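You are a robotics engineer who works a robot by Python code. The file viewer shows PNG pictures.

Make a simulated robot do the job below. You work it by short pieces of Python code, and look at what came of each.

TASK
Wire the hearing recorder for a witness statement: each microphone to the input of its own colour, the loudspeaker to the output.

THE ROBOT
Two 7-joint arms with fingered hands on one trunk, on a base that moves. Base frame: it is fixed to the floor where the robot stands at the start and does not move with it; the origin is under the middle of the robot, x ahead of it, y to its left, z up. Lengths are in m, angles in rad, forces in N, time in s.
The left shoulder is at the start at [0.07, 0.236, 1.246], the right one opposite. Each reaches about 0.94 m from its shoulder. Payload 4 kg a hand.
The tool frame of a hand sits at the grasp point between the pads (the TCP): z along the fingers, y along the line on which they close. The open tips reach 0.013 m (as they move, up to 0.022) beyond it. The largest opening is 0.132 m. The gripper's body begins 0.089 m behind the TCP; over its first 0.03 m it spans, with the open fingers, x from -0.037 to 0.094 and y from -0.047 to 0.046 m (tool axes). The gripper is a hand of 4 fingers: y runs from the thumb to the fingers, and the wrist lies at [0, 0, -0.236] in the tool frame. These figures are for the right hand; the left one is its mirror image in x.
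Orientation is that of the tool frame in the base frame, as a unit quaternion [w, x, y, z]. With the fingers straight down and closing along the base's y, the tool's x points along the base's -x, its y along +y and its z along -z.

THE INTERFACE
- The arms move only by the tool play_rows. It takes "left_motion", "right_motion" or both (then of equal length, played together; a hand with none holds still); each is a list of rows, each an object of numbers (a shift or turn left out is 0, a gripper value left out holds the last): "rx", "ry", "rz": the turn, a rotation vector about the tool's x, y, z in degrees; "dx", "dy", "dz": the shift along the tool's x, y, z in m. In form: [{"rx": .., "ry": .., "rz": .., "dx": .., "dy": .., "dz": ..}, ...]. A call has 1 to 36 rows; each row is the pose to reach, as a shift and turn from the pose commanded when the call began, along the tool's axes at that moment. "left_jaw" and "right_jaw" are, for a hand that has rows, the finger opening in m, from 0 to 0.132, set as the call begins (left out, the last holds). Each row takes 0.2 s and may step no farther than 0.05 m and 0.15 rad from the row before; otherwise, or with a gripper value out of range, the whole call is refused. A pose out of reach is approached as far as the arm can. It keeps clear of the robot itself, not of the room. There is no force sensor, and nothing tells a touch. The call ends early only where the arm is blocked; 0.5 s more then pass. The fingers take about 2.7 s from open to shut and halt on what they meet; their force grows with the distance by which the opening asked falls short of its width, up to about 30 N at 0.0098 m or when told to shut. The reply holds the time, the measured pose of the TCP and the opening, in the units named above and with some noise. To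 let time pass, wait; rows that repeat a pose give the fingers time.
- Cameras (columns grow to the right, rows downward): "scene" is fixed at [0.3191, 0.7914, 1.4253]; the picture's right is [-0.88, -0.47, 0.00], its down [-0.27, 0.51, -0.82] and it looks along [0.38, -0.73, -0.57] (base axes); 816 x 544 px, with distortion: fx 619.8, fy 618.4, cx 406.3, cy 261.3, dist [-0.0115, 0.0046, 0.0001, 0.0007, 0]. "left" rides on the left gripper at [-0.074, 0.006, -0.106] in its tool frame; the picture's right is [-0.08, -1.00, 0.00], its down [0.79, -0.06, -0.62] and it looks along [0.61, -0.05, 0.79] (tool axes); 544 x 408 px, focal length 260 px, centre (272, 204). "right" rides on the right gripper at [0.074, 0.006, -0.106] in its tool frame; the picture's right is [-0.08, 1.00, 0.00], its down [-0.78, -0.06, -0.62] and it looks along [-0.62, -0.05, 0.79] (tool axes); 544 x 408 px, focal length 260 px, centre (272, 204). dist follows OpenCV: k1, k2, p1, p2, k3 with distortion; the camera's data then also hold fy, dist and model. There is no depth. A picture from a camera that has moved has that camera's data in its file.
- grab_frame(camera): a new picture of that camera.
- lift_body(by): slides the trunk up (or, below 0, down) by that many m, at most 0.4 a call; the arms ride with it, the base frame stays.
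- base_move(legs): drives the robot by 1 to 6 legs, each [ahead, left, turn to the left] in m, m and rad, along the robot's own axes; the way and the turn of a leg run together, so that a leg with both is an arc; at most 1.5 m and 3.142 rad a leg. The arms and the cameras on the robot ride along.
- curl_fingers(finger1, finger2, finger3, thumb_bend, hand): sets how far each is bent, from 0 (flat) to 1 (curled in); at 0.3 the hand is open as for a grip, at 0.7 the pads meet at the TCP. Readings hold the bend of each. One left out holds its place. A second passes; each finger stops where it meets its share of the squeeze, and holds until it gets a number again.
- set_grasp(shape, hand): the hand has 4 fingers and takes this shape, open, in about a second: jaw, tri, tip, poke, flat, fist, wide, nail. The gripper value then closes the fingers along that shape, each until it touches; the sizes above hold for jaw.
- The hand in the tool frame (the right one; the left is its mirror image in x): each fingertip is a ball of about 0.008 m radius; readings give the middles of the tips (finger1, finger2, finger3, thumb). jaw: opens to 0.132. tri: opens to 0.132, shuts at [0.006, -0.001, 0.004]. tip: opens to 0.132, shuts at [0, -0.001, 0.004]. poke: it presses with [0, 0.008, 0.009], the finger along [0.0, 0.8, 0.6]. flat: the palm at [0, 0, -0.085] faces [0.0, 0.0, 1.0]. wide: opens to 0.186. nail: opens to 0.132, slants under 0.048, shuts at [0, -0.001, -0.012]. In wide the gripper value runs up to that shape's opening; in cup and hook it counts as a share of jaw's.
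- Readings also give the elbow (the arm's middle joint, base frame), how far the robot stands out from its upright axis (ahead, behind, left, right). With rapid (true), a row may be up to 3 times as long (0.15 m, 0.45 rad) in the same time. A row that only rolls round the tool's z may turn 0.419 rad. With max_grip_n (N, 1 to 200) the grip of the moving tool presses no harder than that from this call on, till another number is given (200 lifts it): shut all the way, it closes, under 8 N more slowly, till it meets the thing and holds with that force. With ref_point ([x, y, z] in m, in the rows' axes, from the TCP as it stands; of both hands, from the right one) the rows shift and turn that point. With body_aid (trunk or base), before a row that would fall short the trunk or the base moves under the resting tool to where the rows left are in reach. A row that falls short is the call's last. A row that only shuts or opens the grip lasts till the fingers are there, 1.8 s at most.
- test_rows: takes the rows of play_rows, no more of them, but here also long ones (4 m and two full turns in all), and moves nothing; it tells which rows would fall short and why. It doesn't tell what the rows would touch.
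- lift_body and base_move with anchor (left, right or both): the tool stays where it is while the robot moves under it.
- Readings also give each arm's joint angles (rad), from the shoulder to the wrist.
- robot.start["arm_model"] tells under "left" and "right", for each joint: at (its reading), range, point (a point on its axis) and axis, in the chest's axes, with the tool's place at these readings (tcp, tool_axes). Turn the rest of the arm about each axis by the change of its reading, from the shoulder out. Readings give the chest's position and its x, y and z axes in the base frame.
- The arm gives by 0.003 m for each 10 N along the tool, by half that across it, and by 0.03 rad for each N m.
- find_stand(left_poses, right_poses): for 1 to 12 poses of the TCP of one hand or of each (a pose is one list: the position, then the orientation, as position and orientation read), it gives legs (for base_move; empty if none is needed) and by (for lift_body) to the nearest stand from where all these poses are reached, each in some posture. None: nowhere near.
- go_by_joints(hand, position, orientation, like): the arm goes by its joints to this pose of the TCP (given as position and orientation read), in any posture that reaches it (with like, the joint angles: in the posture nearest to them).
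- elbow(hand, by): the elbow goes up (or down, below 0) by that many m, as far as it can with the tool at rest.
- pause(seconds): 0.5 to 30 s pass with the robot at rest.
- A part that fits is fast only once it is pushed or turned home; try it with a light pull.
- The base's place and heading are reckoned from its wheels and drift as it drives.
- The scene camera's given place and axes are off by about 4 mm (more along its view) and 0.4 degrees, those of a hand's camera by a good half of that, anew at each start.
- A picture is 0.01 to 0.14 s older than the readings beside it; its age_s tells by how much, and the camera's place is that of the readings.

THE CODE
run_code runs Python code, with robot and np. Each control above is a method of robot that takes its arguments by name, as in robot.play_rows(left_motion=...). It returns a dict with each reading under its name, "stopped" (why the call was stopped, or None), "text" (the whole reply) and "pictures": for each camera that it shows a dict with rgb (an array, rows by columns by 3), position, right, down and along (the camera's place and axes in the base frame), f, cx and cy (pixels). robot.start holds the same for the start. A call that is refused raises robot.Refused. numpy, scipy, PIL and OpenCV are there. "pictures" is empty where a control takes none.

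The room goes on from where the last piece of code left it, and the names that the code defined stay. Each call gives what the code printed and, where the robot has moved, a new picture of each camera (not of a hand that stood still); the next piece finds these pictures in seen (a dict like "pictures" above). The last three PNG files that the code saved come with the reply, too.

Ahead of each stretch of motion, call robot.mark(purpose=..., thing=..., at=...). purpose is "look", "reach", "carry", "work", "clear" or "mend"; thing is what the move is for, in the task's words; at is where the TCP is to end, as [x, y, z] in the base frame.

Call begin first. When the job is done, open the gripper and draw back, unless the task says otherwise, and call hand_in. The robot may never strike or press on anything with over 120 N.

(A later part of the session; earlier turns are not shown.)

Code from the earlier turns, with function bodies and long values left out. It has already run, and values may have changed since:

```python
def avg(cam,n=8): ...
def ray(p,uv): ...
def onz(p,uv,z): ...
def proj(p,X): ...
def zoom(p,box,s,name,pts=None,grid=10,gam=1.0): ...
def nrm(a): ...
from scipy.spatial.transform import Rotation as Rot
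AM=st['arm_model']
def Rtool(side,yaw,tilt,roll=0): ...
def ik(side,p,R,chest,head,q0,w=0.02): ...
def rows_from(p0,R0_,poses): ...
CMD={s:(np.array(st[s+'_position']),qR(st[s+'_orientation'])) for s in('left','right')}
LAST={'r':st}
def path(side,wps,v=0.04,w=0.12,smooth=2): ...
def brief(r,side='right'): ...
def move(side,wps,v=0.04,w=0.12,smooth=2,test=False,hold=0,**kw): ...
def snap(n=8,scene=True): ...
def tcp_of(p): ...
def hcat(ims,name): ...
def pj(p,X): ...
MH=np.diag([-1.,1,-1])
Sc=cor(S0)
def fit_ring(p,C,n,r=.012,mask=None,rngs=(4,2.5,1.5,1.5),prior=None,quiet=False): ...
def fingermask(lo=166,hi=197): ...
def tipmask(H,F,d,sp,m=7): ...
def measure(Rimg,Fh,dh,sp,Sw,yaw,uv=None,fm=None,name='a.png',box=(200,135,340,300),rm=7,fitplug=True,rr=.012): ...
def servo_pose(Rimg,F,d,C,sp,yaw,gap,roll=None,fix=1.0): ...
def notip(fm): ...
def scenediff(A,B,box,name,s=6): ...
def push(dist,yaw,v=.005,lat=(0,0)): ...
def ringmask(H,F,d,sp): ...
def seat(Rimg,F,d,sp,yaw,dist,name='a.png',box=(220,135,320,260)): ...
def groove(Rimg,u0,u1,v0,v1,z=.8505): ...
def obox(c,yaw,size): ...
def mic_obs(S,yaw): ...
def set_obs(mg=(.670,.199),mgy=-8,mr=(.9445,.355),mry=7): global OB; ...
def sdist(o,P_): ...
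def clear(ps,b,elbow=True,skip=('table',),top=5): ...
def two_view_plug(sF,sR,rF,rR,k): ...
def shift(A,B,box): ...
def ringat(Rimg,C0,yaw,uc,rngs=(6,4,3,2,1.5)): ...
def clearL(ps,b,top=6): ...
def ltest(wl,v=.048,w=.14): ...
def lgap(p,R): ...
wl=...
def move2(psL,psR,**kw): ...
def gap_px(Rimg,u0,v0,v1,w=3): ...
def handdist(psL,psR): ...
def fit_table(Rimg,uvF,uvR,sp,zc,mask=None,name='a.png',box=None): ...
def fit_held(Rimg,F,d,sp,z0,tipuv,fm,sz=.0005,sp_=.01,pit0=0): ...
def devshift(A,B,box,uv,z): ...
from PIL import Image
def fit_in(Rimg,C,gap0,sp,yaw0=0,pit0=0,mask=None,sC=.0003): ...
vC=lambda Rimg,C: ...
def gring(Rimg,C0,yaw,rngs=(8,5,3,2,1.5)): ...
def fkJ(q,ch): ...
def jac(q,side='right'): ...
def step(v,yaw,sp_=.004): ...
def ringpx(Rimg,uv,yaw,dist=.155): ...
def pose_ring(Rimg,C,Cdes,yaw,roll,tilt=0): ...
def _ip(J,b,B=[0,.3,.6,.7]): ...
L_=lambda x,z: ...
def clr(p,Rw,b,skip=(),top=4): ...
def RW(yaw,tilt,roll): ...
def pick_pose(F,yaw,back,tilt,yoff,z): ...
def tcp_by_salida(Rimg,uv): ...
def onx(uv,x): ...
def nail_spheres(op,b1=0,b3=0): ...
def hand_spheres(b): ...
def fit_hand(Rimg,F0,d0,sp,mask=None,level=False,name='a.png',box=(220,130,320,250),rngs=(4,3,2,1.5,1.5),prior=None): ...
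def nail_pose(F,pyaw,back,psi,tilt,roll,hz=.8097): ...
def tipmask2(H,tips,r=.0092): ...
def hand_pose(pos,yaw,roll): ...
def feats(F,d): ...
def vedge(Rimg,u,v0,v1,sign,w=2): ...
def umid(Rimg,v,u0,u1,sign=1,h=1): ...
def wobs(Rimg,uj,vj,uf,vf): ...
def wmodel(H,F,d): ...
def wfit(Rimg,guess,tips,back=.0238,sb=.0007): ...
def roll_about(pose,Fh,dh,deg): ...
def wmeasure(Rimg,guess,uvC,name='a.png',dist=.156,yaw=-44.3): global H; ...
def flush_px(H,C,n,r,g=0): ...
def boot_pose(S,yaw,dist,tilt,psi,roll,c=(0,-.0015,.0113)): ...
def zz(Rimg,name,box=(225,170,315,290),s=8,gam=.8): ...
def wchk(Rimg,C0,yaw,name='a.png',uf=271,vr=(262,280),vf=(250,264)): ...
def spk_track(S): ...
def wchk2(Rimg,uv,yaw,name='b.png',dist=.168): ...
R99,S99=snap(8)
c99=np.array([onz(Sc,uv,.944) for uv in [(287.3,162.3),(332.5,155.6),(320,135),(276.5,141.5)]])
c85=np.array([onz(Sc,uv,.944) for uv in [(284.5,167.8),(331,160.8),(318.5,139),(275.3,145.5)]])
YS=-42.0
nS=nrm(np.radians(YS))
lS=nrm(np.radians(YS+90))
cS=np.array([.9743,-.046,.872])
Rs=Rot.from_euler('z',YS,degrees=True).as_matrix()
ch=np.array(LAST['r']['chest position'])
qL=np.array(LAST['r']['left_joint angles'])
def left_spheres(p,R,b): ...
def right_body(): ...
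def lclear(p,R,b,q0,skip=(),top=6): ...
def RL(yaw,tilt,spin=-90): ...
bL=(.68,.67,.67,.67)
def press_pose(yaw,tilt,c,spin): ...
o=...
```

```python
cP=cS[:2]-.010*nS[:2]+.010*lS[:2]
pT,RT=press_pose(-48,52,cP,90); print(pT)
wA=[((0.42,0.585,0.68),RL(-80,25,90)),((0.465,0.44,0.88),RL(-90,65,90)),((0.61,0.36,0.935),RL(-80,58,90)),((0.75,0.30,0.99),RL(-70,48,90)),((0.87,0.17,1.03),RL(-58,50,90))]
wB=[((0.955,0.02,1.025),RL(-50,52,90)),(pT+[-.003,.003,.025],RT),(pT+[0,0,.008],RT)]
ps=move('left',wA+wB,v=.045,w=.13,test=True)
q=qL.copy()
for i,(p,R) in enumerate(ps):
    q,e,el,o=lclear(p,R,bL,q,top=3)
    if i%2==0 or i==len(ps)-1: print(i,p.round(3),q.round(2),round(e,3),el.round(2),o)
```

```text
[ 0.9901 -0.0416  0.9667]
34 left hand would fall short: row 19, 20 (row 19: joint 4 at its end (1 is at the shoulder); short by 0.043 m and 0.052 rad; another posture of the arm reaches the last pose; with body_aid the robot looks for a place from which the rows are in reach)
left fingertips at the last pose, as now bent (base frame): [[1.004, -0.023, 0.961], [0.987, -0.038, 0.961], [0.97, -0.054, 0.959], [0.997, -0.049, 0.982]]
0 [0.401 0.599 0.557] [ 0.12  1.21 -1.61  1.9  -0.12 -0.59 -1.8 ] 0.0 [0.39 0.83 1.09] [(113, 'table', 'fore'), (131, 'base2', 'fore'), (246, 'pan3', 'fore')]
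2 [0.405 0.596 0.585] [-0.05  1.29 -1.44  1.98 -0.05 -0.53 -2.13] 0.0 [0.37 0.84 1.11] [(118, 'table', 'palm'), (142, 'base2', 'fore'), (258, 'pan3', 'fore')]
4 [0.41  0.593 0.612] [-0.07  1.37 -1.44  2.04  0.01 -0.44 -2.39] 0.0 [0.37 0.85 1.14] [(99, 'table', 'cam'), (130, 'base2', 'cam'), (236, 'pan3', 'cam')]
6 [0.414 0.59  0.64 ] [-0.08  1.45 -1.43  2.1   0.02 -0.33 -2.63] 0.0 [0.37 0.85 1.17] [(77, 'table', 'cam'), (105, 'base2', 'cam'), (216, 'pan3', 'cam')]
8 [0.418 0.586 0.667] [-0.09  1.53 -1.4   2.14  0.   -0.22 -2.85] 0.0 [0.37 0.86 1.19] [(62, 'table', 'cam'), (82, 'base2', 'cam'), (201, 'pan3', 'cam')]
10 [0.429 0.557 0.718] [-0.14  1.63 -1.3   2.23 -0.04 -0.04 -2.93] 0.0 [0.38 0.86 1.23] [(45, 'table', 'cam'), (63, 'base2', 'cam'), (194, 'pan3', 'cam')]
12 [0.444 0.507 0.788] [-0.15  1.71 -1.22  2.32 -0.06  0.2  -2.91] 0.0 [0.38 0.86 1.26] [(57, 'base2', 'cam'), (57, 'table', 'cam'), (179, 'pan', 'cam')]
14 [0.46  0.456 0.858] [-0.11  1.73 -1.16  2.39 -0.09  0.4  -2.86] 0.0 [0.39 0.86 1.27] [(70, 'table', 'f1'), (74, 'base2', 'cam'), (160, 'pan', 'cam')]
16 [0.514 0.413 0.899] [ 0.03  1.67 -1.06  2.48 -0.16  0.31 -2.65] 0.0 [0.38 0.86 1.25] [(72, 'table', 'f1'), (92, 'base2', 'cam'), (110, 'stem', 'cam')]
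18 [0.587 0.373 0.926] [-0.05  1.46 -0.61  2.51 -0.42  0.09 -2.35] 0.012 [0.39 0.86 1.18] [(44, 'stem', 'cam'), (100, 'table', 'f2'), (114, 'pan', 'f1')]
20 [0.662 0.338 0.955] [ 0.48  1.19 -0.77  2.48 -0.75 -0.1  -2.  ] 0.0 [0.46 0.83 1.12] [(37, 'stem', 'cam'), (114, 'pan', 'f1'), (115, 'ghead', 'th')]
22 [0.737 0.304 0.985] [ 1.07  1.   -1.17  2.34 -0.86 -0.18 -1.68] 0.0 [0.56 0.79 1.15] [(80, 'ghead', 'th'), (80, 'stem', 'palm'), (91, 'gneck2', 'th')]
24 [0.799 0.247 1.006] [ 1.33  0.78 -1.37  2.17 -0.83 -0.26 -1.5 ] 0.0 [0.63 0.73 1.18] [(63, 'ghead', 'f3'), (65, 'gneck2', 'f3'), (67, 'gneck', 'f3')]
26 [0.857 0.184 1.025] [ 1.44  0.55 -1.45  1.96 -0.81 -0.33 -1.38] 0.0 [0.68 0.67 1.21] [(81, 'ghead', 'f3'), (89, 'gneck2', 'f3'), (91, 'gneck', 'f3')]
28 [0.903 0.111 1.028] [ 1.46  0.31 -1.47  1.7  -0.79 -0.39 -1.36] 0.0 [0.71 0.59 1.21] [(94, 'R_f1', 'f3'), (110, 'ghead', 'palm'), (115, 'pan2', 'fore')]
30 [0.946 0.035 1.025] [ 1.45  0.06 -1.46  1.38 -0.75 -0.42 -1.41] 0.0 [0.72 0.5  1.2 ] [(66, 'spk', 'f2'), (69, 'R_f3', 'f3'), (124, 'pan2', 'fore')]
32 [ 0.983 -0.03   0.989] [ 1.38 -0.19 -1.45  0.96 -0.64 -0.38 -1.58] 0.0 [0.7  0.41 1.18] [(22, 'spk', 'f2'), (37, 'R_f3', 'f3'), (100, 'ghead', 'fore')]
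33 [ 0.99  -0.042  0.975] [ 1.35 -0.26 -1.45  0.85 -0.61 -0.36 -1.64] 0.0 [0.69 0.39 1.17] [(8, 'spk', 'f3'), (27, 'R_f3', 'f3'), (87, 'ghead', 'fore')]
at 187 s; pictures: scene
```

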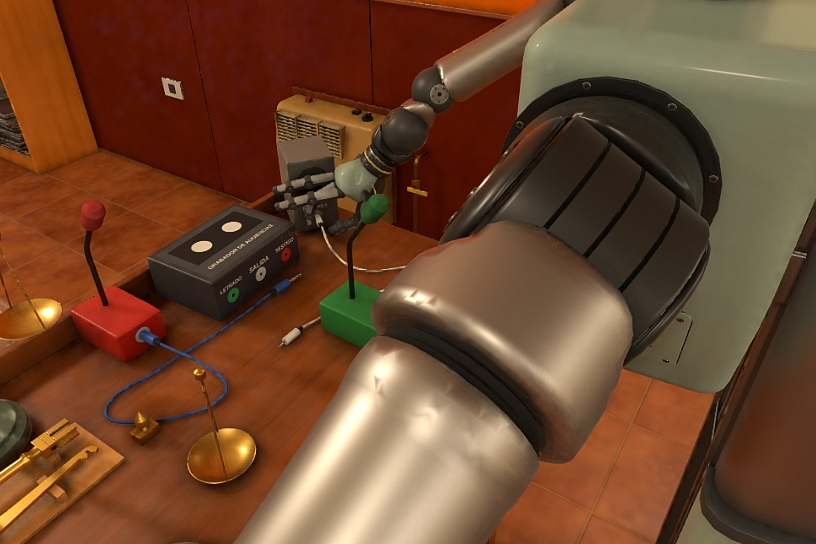

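```python
wA=[wl[0],wl[1],wl[2],((0.73,0.305,0.97),RL(-82,45,30)),((0.81,0.245,1.01),RL(-68,47,58)),((0.875,0.165,1.03),RL(-57,50,78))]
wB=[((0.955,0.02,1.025),RL(-50,52,88)),(pT+[-.003,.003,.025],RT),(pT+[0,0,.008],RT)]
ps=move('left',wA+wB,v=.045,w=.14,test=True)
q=qL.copy()
for i,(p,R) in enumerate(ps):
    q,e,el,o=lclear(p,R,bL,q,top=3)
    if i%2==0 or i==len(ps)-1: print(i,p.round(3),q.round(2),round(e,3),el.round(2),o)
```

```text
30 every row is in reach
left fingertips at the last pose, as now bent (base frame): [[1.004, -0.023, 0.961], [0.987, -0.038, 0.961], [0.97, -0.054, 0.959], [0.997, -0.049, 0.982]]
0 [0.404 0.6   0.568] [ 0.15  1.24 -1.58  1.92 -0.22 -0.54 -1.74] 0.0 [0.39 0.83 1.1 ] [(103, 'table', 'fore'), (120, 'base2', 'fore'), (237, 'pan3', 'fore')]
2 [0.421 0.6   0.641] [ 0.06  1.4  -1.26  2.05 -0.56 -0.29 -1.81] 0.0 [0.38 0.85 1.15] [(73, 'table', 'palm'), (96, 'base2', 'wrist'), (194, 'pan3', 'fore')]
4 [0.435 0.577 0.708] [ 0.08  1.51 -1.15  2.14 -0.69 -0.02 -1.77] 0.0 [0.39 0.86 1.19] [(51, 'table', 'palm'), (70, 'base2', 'palm'), (165, 'pan3', 'fore')]
6 [0.445 0.529 0.768] [ 0.06  1.61 -1.13  2.23 -0.55  0.21 -1.59] 0.0 [0.38 0.86 1.23] [(53, 'table', 'th'), (72, 'base2', 'palm'), (166, 'pan3', 'fore')]
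8 [0.456 0.481 0.829] [ 0.05  1.68 -1.18  2.32 -0.33  0.38 -1.42] 0.0 [0.38 0.86 1.25] [(64, 'table', 'th'), (91, 'base2', 'palm'), (175, 'pan', 'th')]
10 [0.479 0.434 0.881] [ 0.04  1.7  -1.19  2.42 -0.14  0.42 -1.23] 0.0 [0.38 0.86 1.26] [(87, 'table', 'cam'), (109, 'base2', 'cam'), (169, 'pan', 'th')]
12 [0.551 0.393 0.907] [ 0.16  1.58 -1.02  2.49 -0.27  0.21 -0.94] 0.0 [0.39 0.86 1.22] [(74, 'table', 'cam'), (86, 'base2', 'cam'), (124, 'stem', 'th')]
14 [0.622 0.355 0.93 ] [ 0.36  1.32 -0.85  2.47 -0.59  0.04 -0.71] 0.0 [0.43 0.84 1.15] [(65, 'stem', 'palm'), (91, 'base2', 'cam'), (98, 'table', 'f1')]
16 [0.681 0.328 0.951] [ 0.83  1.12 -1.05  2.37 -0.84 -0.01 -0.71] 0.0 [0.51 0.81 1.13] [(17, 'stem', 'cam'), (96, 'pan', 'cam'), (100, 'ghead', 'f3')]
18 [0.739 0.297 0.975] [ 1.26  0.94 -1.35  2.24 -0.88 -0.03 -0.78] 0.0 [0.59 0.78 1.18] [(40, 'stem', 'cam'), (64, 'ghead', 'f3'), (75, 'gneck2', 'f3')]
20 [0.8   0.252 1.004] [ 1.4   0.78 -1.43  2.12 -0.84 -0.15 -0.92] 0.0 [0.64 0.73 1.2 ] [(58, 'ghead', 'f3'), (67, 'gneck2', 'f3'), (70, 'gneck', 'f3')]
22 [0.856 0.189 1.024] [ 1.46  0.56 -1.46  1.96 -0.82 -0.3  -1.07] 0.0 [0.68 0.67 1.21] [(74, 'ghead', 'f3'), (85, 'gneck2', 'f3'), (90, 'gneck', 'f3')]
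24 [0.903 0.114 1.028] [ 1.47  0.32 -1.47  1.71 -0.79 -0.39 -1.2 ] 0.0 [0.71 0.59 1.21] [(96, 'R_f1', 'f3'), (110, 'ghead', 'palm'), (115, 'pan2', 'fore')]
26 [0.946 0.037 1.025] [ 1.45  0.06 -1.46  1.38 -0.75 -0.42 -1.35] 0.0 [0.72 0.5  1.2 ] [(67, 'spk', 'f2'), (71, 'R_f3', 'f3'), (124, 'pan2', 'fore')]
28 [ 0.983 -0.03   0.989] [ 1.38 -0.19 -1.45  0.97 -0.64 -0.38 -1.57] 0.0 [0.7  0.41 1.18] [(22, 'spk', 'f2'), (37, 'R_f3', 'f3'), (100, 'ghead', 'fore')]
29 [ 0.99  -0.042  0.975] [ 1.35 -0.26 -1.45  0.85 -0.61 -0.36 -1.64] 0.0 [0.69 0.39 1.17] [(8, 'spk', 'f3'), (27, 'R_f3', 'f3'), (87, 'ghead', 'fore')]
at 187 s; pictures: scene
```

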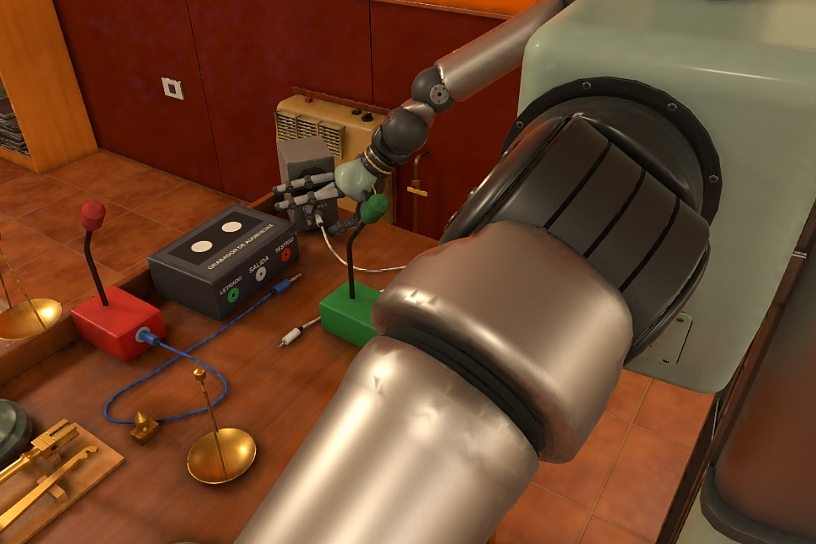

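```python
wA=[wl[0],wl[1],((0.61,0.35,0.93),wl[2][1]),((0.725,0.288,0.98),RL(-85,44,18)),((0.81,0.24,1.015),RL(-70,47,52)),((0.875,0.165,1.03),RL(-57,50,78)),((0.955,0.02,1.025),RL(-50,52,88)),(pT+[-.004,.004,.028],RT)]
ps=path('left',wA,.045,.14,2); rows=rows_from(*CMD['left'],ps); tr=robot.test_rows(left_motion=rows)['text']; print(len(ps),tr)
q=qL.copy(); best={}
for i,(p,R) in enumerate(ps):
    q,e,el,o=lclear(p,R,bL,q,top=4)
    for d,k,n_ in o:
        if k not in best or d<best[k][0]: best[k]=(d,n_,i)
print(sorted(best.items(),key=lambda kv:kv[1][0])[:7])
if 'every row' in tr and min(v[0] for k,v in best.items() if k!='spk')>=30:
    robot.mark(purpose='reach',thing='loudspeaker, to steady it with the left hand',at=list(map(float,pT)))
    r=move('left',wA,v=.045,w=.14); brief(r,'right')
    R100,S100=snap(6); L100=avg('left',4)
    Image.fromarray(R100['rgb'].astype(np.uint8)).save('a.png')
```

```text
30 every row is in reach
left fingertips at the last pose, as now bent (base frame): [[1.0, -0.019, 0.981], [0.983, -0.034, 0.981], [0.966, -0.05, 0.98], [0.993, -0.045, 1.002]]
[('stem', (27, 'cam', 16)), ('spk', (28, 'f2', 29)), ('ghead', (43, 'f3', 18)), ('R_f3', (43, 'f3', 29)), ('table', (51, 'palm', 4)), ('gneck2', (55, 'f3', 18)), ('gneck', (65, 'f3', 19))]
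at 187 s; pictures: scene
```

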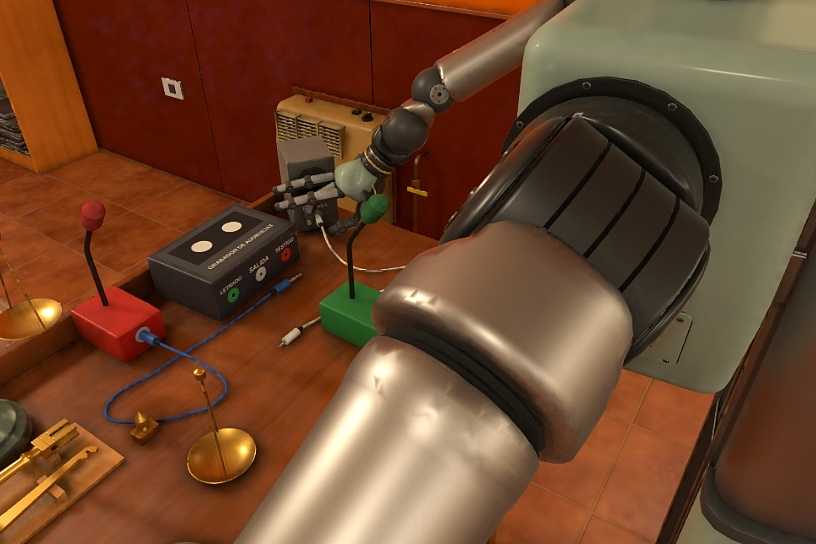

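```python
wA=[wl[0],wl[1],((0.61,0.345,0.935),wl[2][1]),((0.725,0.292,0.985),RL(-90,36,8)),((0.81,0.24,1.015),RL(-72,44,48)),((0.875,0.165,1.03),RL(-57,50,78)),((0.955,0.02,1.025),RL(-50,52,88)),(pT+[-.004,.004,.028],RT)]
ps=path('left',wA,.045,.14,2); rows=rows_from(*CMD['left'],ps); tr=robot.test_rows(left_motion=rows)['text']; print(len(ps),tr)
q=qL.copy(); best={}
for i,(p,R) in enumerate(ps):
    q,e,el,o=lclear(p,R,bL,q,top=4)
    for d,k,n_ in o:
        if k not in best or d<best[k][0]: best[k]=(d,n_,i)
print(sorted(best.items(),key=lambda kv:kv[1][0])[:7])
if 'every row' in tr and min(v[0] for k,v in best.items() if k!='spk')>=30:
    robot.mark(purpose='reach',thing='loudspeaker, to steady it with the left hand',at=list(map(float,pT)))
    r=move('left',wA,v=.045,w=.14); brief(r,'right')
    R100,S100=snap(6); L100=avg('left',4)
    Image.fromarray(R100['rgb'].astype(np.uint8)).save('a.png')
```

```text
31 left hand would fall short: row 14 (row 14: joint 4, 5 at its end (1 is at the shoulder); short by 0.013 m and 0.017 rad; another posture of the arm reaches the last pose; with body_aid the robot looks for a place from which the rows are in reach)
left fingertips at the last pose, as now bent (base frame): [[1.0, -0.019, 0.981], [0.983, -0.034, 0.981], [0.966, -0.05, 0.98], [0.993, -0.045, 1.002]]
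[('spk', (28, 'f2', 30)), ('stem', (38, 'cam', 16)), ('R_f3', (43, 'f3', 30)), ('ghead', (45, 'f3', 19)), ('table', (51, 'palm', 4)), ('gneck2', (56, 'f3', 19)), ('gneck', (68, 'f3', 19))]
at 187 s; pictures: scene
```

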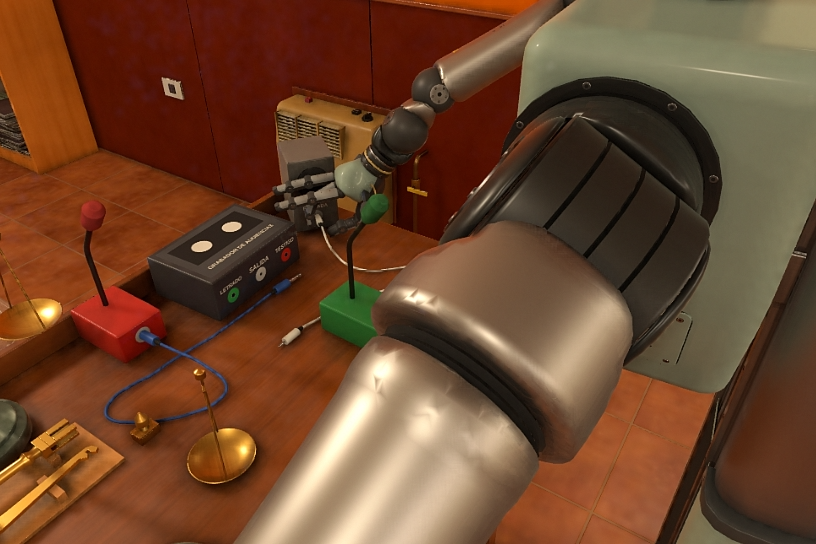

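```python
wA=[wl[0],wl[1],((0.612,0.35,0.925),wl[2][1]),((0.725,0.29,0.985),RL(-91,36,6)),((0.81,0.24,1.015),RL(-72,44,48)),((0.875,0.165,1.03),RL(-57,50,78)),((0.955,0.02,1.025),RL(-50,52,88)),(pT+[-.004,.004,.028],RT)]
ps=path('left',wA,.045,.14,2); rows=rows_from(*CMD['left'],ps); tr=robot.test_rows(left_motion=rows)['text']; print(len(ps),tr)
q=qL.copy(); best={}
for i,(p,R) in enumerate(ps):
    q,e,el,o=lclear(p,R,bL,q,top=4)
    for d,k,n_ in o:
        if k not in best or d<best[k][0]: best[k]=(d,n_,i)
print(sorted(best.items(),key=lambda kv:kv[1][0])[:7])
if 'every row' in tr and min(v[0] for k,v in best.items() if k!='spk')>=30:
    robot.mark(purpose='reach',thing='loudspeaker, to steady it with the left hand',at=list(map(float,pT)))
    r=move('left',wA,v=.045,w=.14); brief(r,'right')
    R100,S100=snap(6); L100=avg('left',4)
    Image.fromarray(R100['rgb'].astype(np.uint8)).save('a.png')
```

```text
31 every row is in reach
left fingertips at the last pose, as now bent (base frame): [[1.0, -0.019, 0.981], [0.983, -0.034, 0.981], [0.966, -0.05, 0.98], [0.993, -0.045, 1.002]]
[('spk', (28, 'f2', 30)), ('stem', (34, 'cam', 16)), ('R_f3', (43, 'f3', 30)), ('ghead', (44, 'f3', 18)), ('table', (51, 'palm', 4)), ('gneck2', (56, 'f3', 19)), ('gneck', (67, 'f3', 19))]
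t 194.3 stopped None pos [0.9856, -0.0369, 0.9919] err [-0.0005  0.0007 -0.0028] rot [0.34 0.19 0.11] w 0.0084 bend [0.68, 0.67, 0.67, 0.67]
  tips [[-0.0229, 0.0116, 0.0053], [0.0006, 0.0123, 0.0046], [0.0233, 0.0117, 0.0061], [0.0002, -0.0129, 0.0027]] q [1.562, -0.239, -1.765, 0.976, -0.559, -0.234, -1.25] elbow [0.7003, 0.4041, 1.2382] chest [0.3071, 0.2743, 1.2436]
t 194.3 stopped None pos [0.9061, 0.0101, 0.8292] err [-0.0003 -0.0024 -0.0017] rot [ 0.11 -0.16 -0.13] w 0.1127 bend [0.02, 0.62, 0.02, 0.62]
  tips [[0.023, 0.1015, -0.0117], [0.0003, 0.021, 0.0045], [-0.0226, 0.1014, -0.0121], [-0.0002, -0.023, 0.0045]] q [1.445, 1.129, -1.981, 1.854, -0.37, -0.258, 1.318] elbow [0.5478, -0.258, 1.2099] chest [0.3071, 0.2743, 1.2436]
at 194 s; pictures: scene, left, a.png
```

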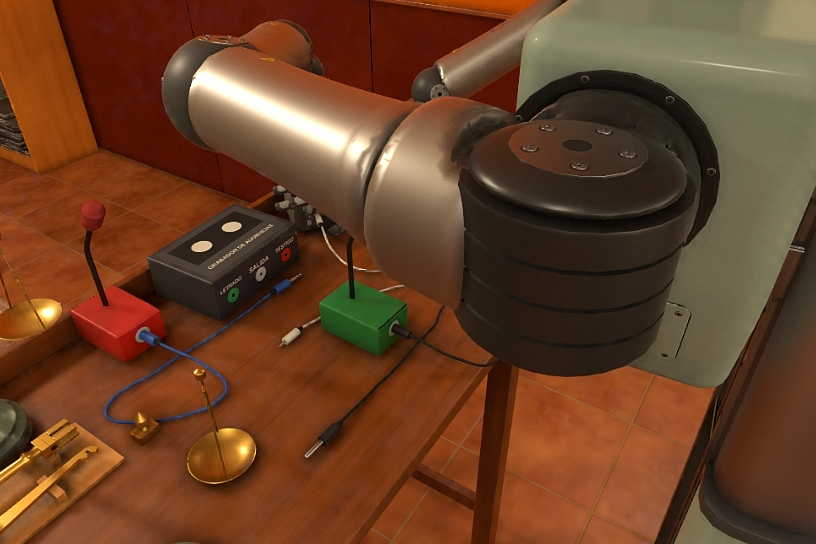

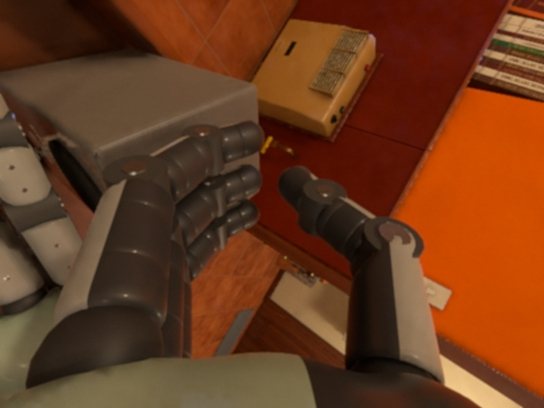

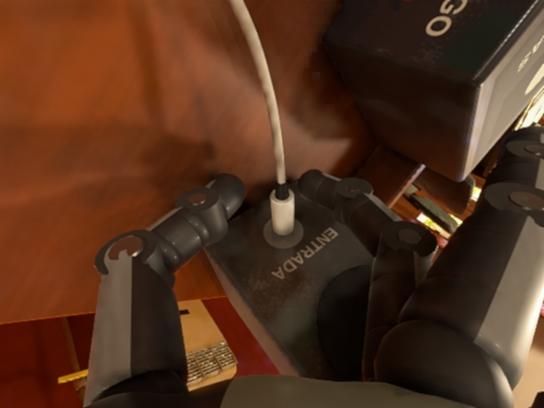

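```python
zoom(L100,(60,50,300,290),4,'a.png',pts=proj(L100,c99),grid=20,gam=.8)
print(proj(L100,c99))
def tri2(a,b):
    (o1,d1),(o2,d2)=a,b; A=np.array([d1,-d2]).T; s=np.linalg.lstsq(A,o2-o1,rcond=None)[0]; return o1+d1*s[0],o2+d2*s[1]
print(tri2(ray(L100,(98,153)),ray(Sc,(287.3,162.3)))); print(tri2(ray(L100,(256,84)),ray(Sc,(276.5,141.5))))
```

```text
[[101.1161 155.3997]
 [156.6053 270.5451]
 [260.0444 192.609 ]
 [256.4871  89.1868]]
(array([0.9666, 0.0168, 0.9436]), array([0.9659, 0.0159, 0.9442]))
(array([ 1.0405, -0.0474,  0.9412]), array([ 1.0393, -0.0492,  0.9427]))
at 194 s; pictures: a.png
```

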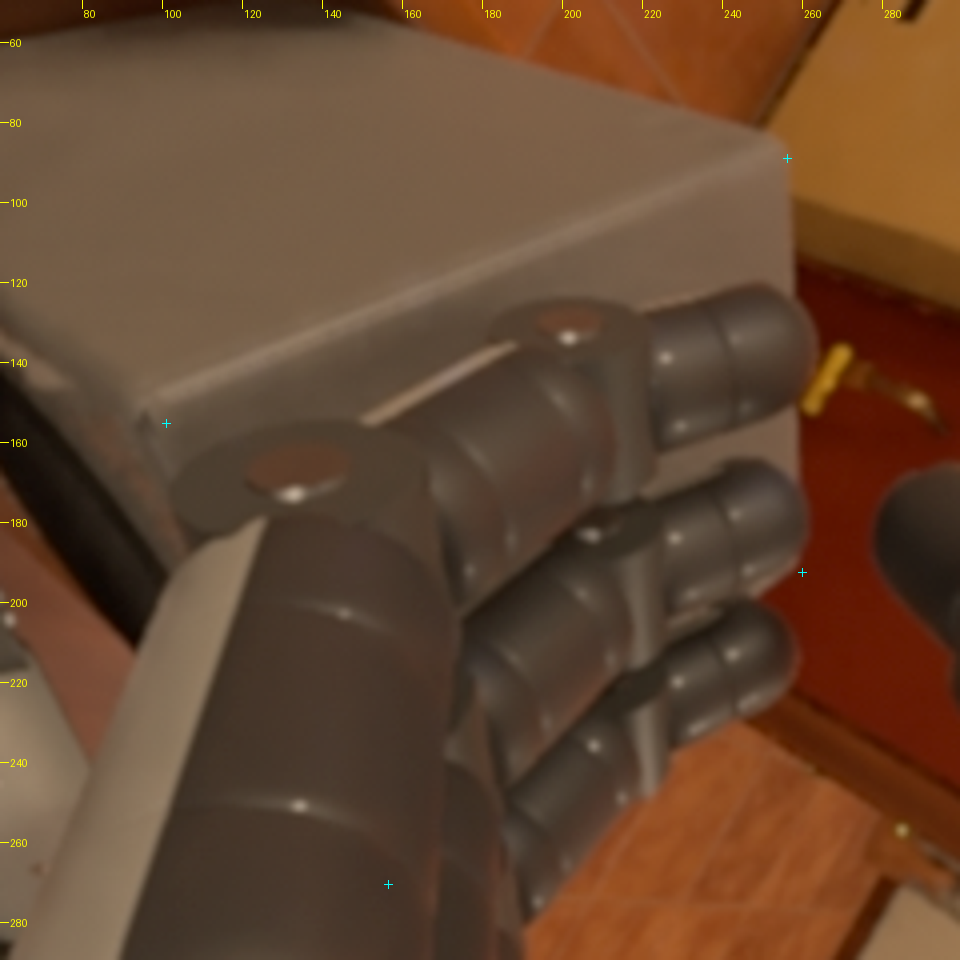

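```python
pH=pT+np.array([0,0,-.007])
robot.mark(purpose='work',thing='loudspeaker, hold it down with the left hand',at=list(map(float,pH)))
r=move('left',[(pT+[0,0,.006],RT)],v=.012) if False else None
p0,R0=CMD['left']
zs=[.016,.008,.003,-.001,-.004,-.007]
ps=[(pT+[-.004*max(z-.003,0)/.025,.004*max(z-.003,0)/.025,z],RT) for z in zs]
r=robot.play_rows(left_motion=rows_from(p0,R0,ps)); CMD['left']=ps[-1]; LAST['r']=r; brief(r,'left'); brief(r,'right')
R101,S101=snap(8); L101=avg('left',4)
C101,g101=wchk2(R101,(283,232),YS,'b.png')
```

```text
t 196.0 stopped None pos [0.9889, -0.0409, 0.9686] err [-0.0012  0.0007  0.0089] rot [0.26 0.38 0.25] w 0.0074 bend [0.7, 0.7, 0.7, 0.67]
  tips [[-0.0225, 0.0082, 0.0041], [0.0006, 0.008, 0.0036], [0.0229, 0.0081, 0.0034], [0.0002, -0.0129, 0.0027]] q [1.517, -0.283, -1.794, 0.881, -0.522, -0.204, -1.285] elbow [0.6968, 0.3903, 1.2193] chest [0.3045, 0.2783, 1.2441]
t 196.0 stopped None pos [0.9052, 0.0117, 0.8314] err [-0.0012 -0.0008  0.0005] rot [ 0.05 -0.29 -0.06] w 0.1127 bend [0.02, 0.62, 0.02, 0.62]
  tips [[0.023, 0.1015, -0.0117], [0.0003, 0.021, 0.0045], [-0.0226, 0.1014, -0.0121], [-0.0002, -0.023, 0.0045]] q [1.443, 1.126, -1.981, 1.845, -0.368, -0.253, 1.318] elbow [0.5475, -0.2565, 1.2076] chest [0.3045, 0.2783, 1.2441]
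ring [ 0.0386  0.004  -0.0119] rms 0.06 n 29
   world [ 0.939  -0.0114  0.8292] err [-0.0013 -0.0015 -0.0013]
ring bottom 248.43 front 235.38 px 13.05 flush 9.12 gap mm 4.3 C [ 0.0386  0.004  -0.0119]
axis at x=0 [ 0.      0.0045 -0.0043] 0.039371707808215514
at 196 s; pictures: scene, left, b.png
```

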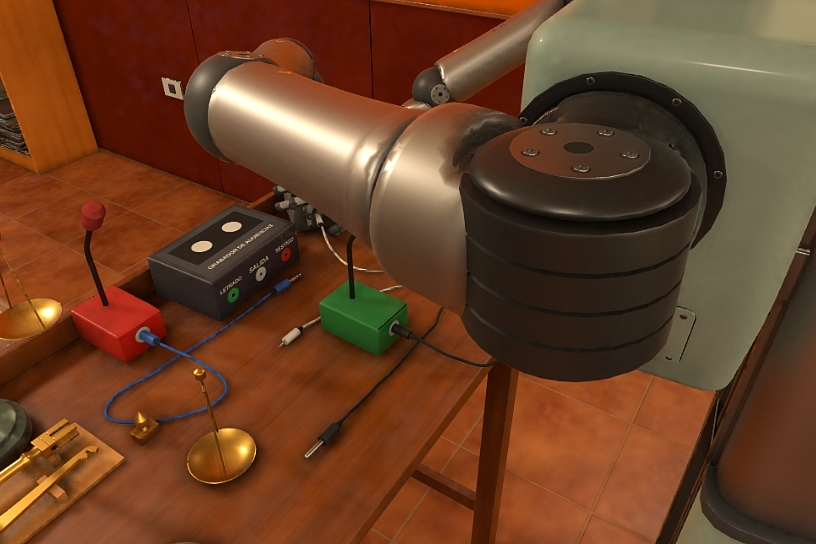

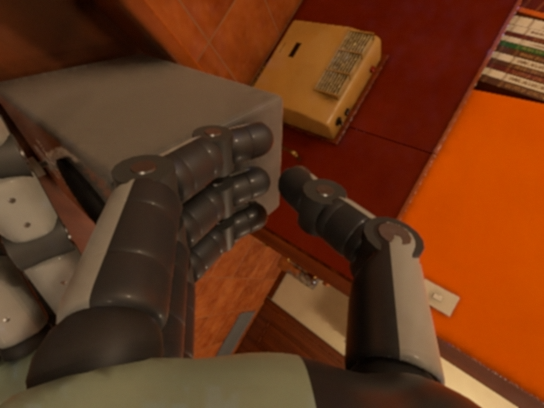

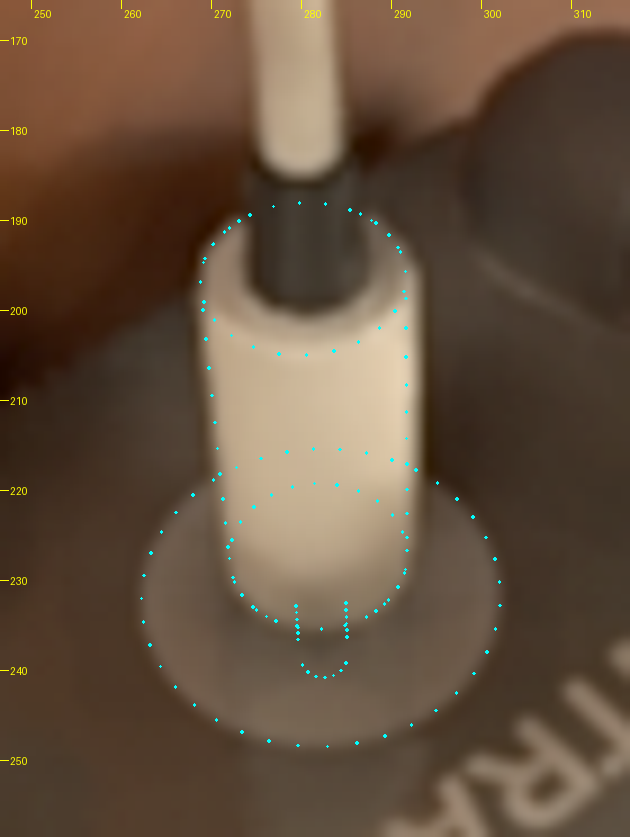

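```python
robot.mark(purpose='work',thing='loudspeaker cable plug, push it home in the loudspeaker',at=list(map(float,CMD['right'][0]+nS*0.005)))
r=robot.curl_fingers(finger2=.785,thumb_bend=.735,hand='right'); LAST['r']=r; brief(r); 
R102,S102=snap(8)
C102,g102=wchk2(R102,(283,232),YS,'b.png'); print(r['left_position'])
```

```text
t 197.1 stopped None pos [0.9026, 0.0109, 0.8291] err [-0.0038 -0.0016 -0.0018] rot [ 0.1   0.08 -0.09] w 0.094 bend [0.02, 0.67, 0.02, 0.7]
  tips [[0.023, 0.1015, -0.0117], [0.0, 0.0135, 0.0031], [-0.0226, 0.1014, -0.0121], [0.0009, -0.0035, 0.0026]] q [1.442, 1.124, -1.983, 1.847, -0.37, -0.253, 1.318] elbow [0.5498, -0.2586, 1.2082] chest [0.3047, 0.278, 1.244]
ring [ 0.0404  0.0057 -0.0113] rms 0.06 n 28
   world [ 0.9393 -0.012   0.8289] err [-0.0027 -0.0017 -0.0032]
ring bottom 251.05 front 238.55 px 12.5 flush 9.13 gap mm 3.8 C [ 0.0404  0.0057 -0.0113]
axis at x=0 [ 0.      0.0062 -0.0033] 0.04122636382760759
[0.9901, -0.0415, 0.9712]
at 197 s; pictures: scene, right, b.png
```

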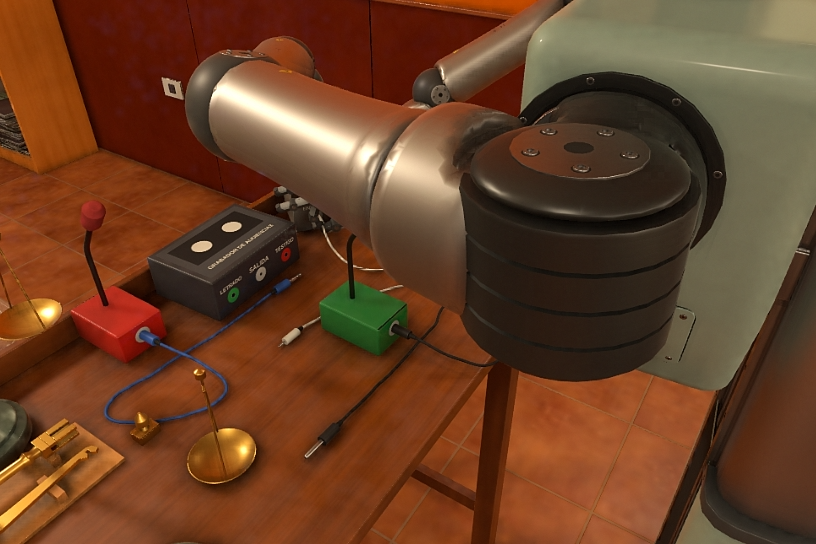

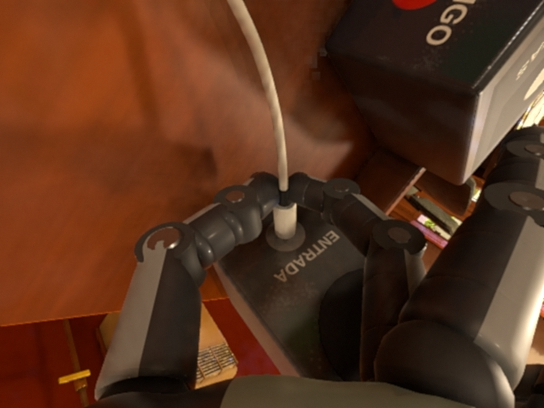

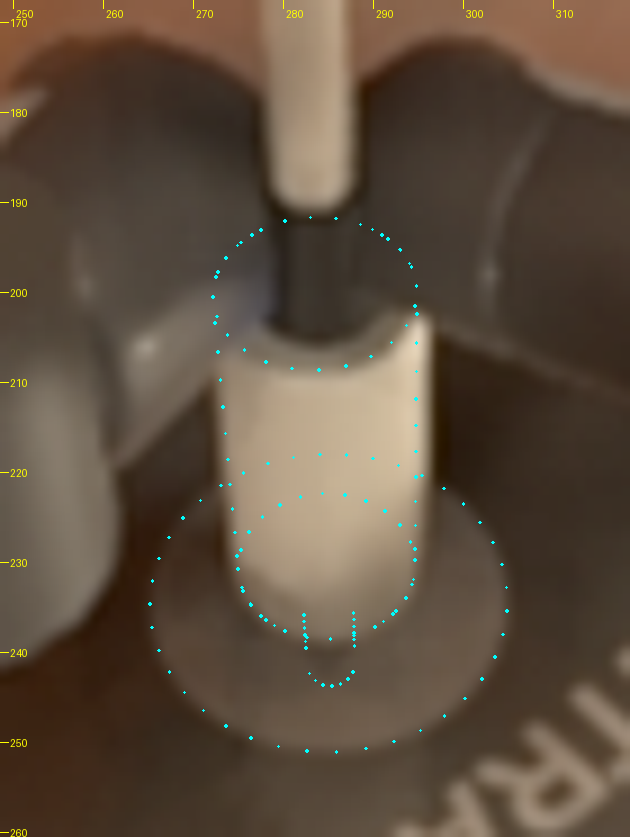

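```python
P102=CMD['right']
r=step([8,-2.4,0.0],YS); print(r['left_position'],r['left_bend'])
R103,S103=snap(8); L103=avg('left',4)
C103,g103=wchk2(R103,(285,233),YS,'b.png')
print(shift(L101,L103,(230,70,300,125)))
```

```text
t 198.4 stopped None pos [0.9034, 0.0095, 0.8285] err [-0.0073  0.0041 -0.0024] rot [0.27 0.22 0.53] w 0.0928 bend [0.02, 0.66, 0.02, 0.7]
  tips [[0.023, 0.1015, -0.0117], [0.0, 0.0151, 0.0028], [-0.0226, 0.1014, -0.0121], [-0.0004, -0.0023, 0.0024]] q [1.442, 1.126, -1.981, 1.834, -0.374, -0.229, 1.307] elbow [0.5491, -0.2589, 1.2104] chest [0.3035, 0.2777, 1.243]
[0.9908, -0.0422, 0.9728] [0.67, 0.67, 0.67, 0.67]
ring [ 0.0397  0.0068 -0.0112] rms 0.05 n 26
   world [ 0.9391 -0.012   0.8294] err [-0.0075  0.004  -0.0032]
ring bottom 250.24 front 237.74 px 12.5 flush 9.09 gap mm 3.7 C [ 0.0397  0.0068 -0.0112]
axis at x=0 [ 0.      0.0073 -0.0033] 0.04046387232161335
(array([-4.875, -0.375]), 0.936)
at 198 s; pictures: scene, b.png
```

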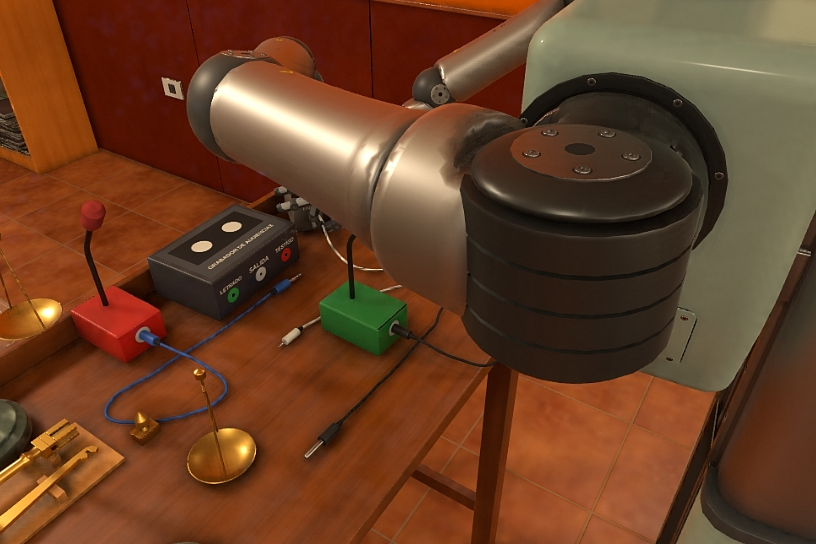

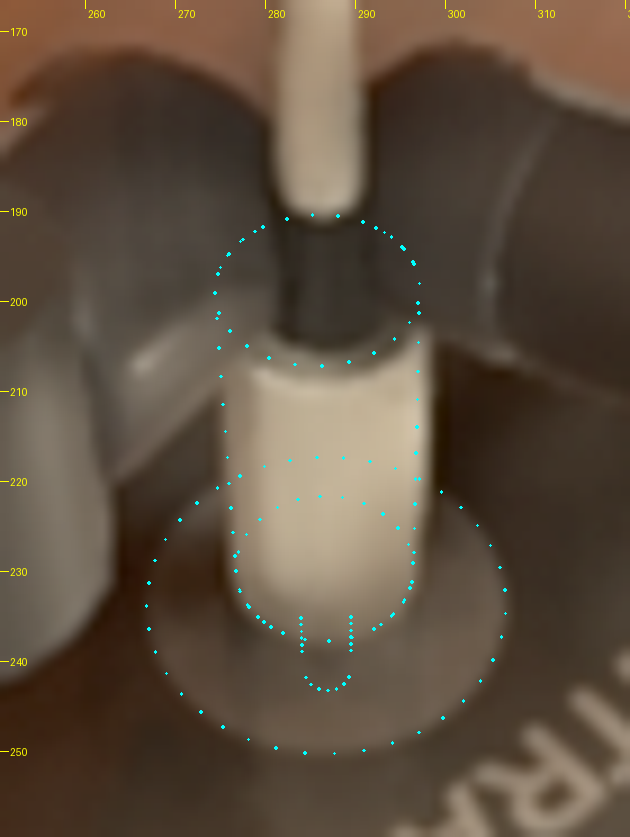

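```python
r=step([3.5,-2.6,1.0],YS); print(r['left_position'],r['left_bend'])
R104,S104=snap(8); L104=avg('left',4)
C104,g104=wchk2(R104,(285,233),YS,'b.png')
print(shift(L103,L104,(230,70,300,125)))
e=np.array(r['right_position'])-CMD['right'][0]; print(Rs.T@e)
```

```text
t 199.5 stopped None pos [0.9067, 0.0072, 0.8305] err [-0.0049  0.0061 -0.0014] rot [0.29 0.14 0.8 ] w 0.1008 bend [0.02, 0.7, 0.02, 0.67]
  tips [[0.023, 0.1015, -0.0117], [-0.0001, 0.0098, 0.0026], [-0.0226, 0.1014, -0.0121], [-0.0003, -0.0115, 0.002]] q [1.445, 1.131, -1.976, 1.829, -0.377, -0.216, 1.302] elbow [0.547, -0.2562, 1.2077] chest [0.3037, 0.2778, 1.243]
[0.9902, -0.0432, 0.9721] [0.68, 0.67, 0.67, 0.67]
ring [ 0.0287  0.0069 -0.0002] rms 0.29 n 13
   world [ 0.9286 -0.0116  0.8387] err [-0.0057  0.0041 -0.0017]
ring bottom 251.87 front 233.67 px 18.2 flush 10.13 gap mm 7.8 C [ 0.0287  0.0069 -0.0002]
axis at x=0 [0.     0.0073 0.0054] 0.029276468744889223
(array([ 1. , -2.5]), 0.948)
[-0.0077  0.0013 -0.0014]
at 200 s; pictures: scene, right, b.png
```

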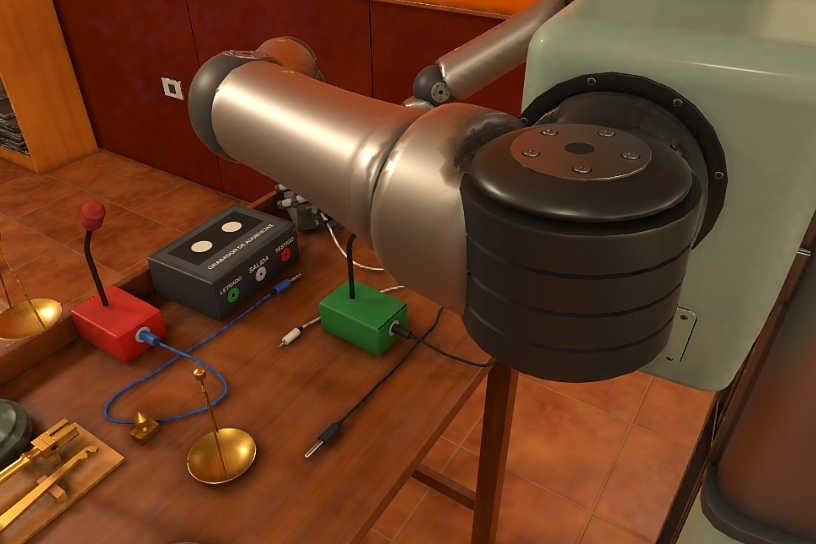

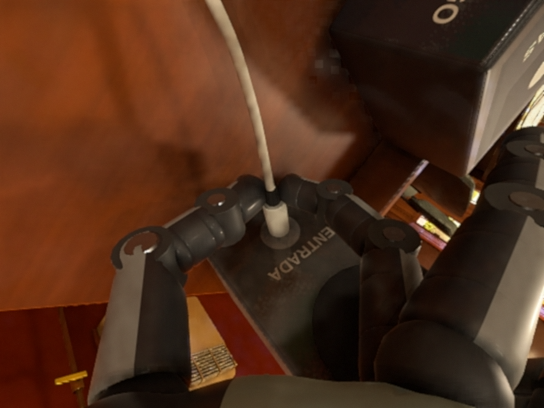

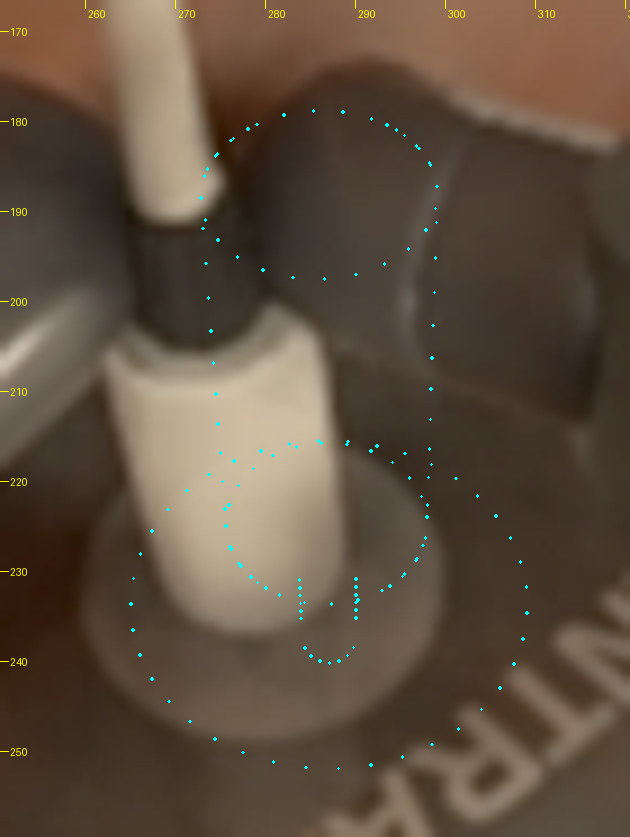

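```python
C104,g104=wchk2(R104,(279.5,233),YS,'b.png')
zoom(R103,(180,150,400,380),3,'t1.png',gam=.7,grid=20); zoom(R104,(180,150,400,380),3,'t2.png',gam=.7,grid=20)
hcat([Image.open('t1.png'),Image.open('t2.png')],'a.png')
zoom(L103,(0,40,300,300),3,'t1.png',gam=.8,grid=20); zoom(L104,(0,40,300,300),3,'t2.png',gam=.8,grid=20)
hcat([Image.open('t1.png'),Image.open('t2.png')],'c.png')
import os; os.remove('t1.png'); os.remove('t2.png')
```

```text
ring [ 0.0369  0.0024 -0.0103] rms 0.11 n 28
   world [ 0.9372 -0.017   0.8295] err [-0.0057  0.0041 -0.0017]
ring bottom 248.58 front 236.63 px 11.95 flush 9.19 gap mm 2.9 C [ 0.0369  0.0024 -0.0103]
axis at x=0 [ 0.      0.0029 -0.003 ] 0.03760941070036871
at 200 s; pictures: b.png, a.png, c.png
```

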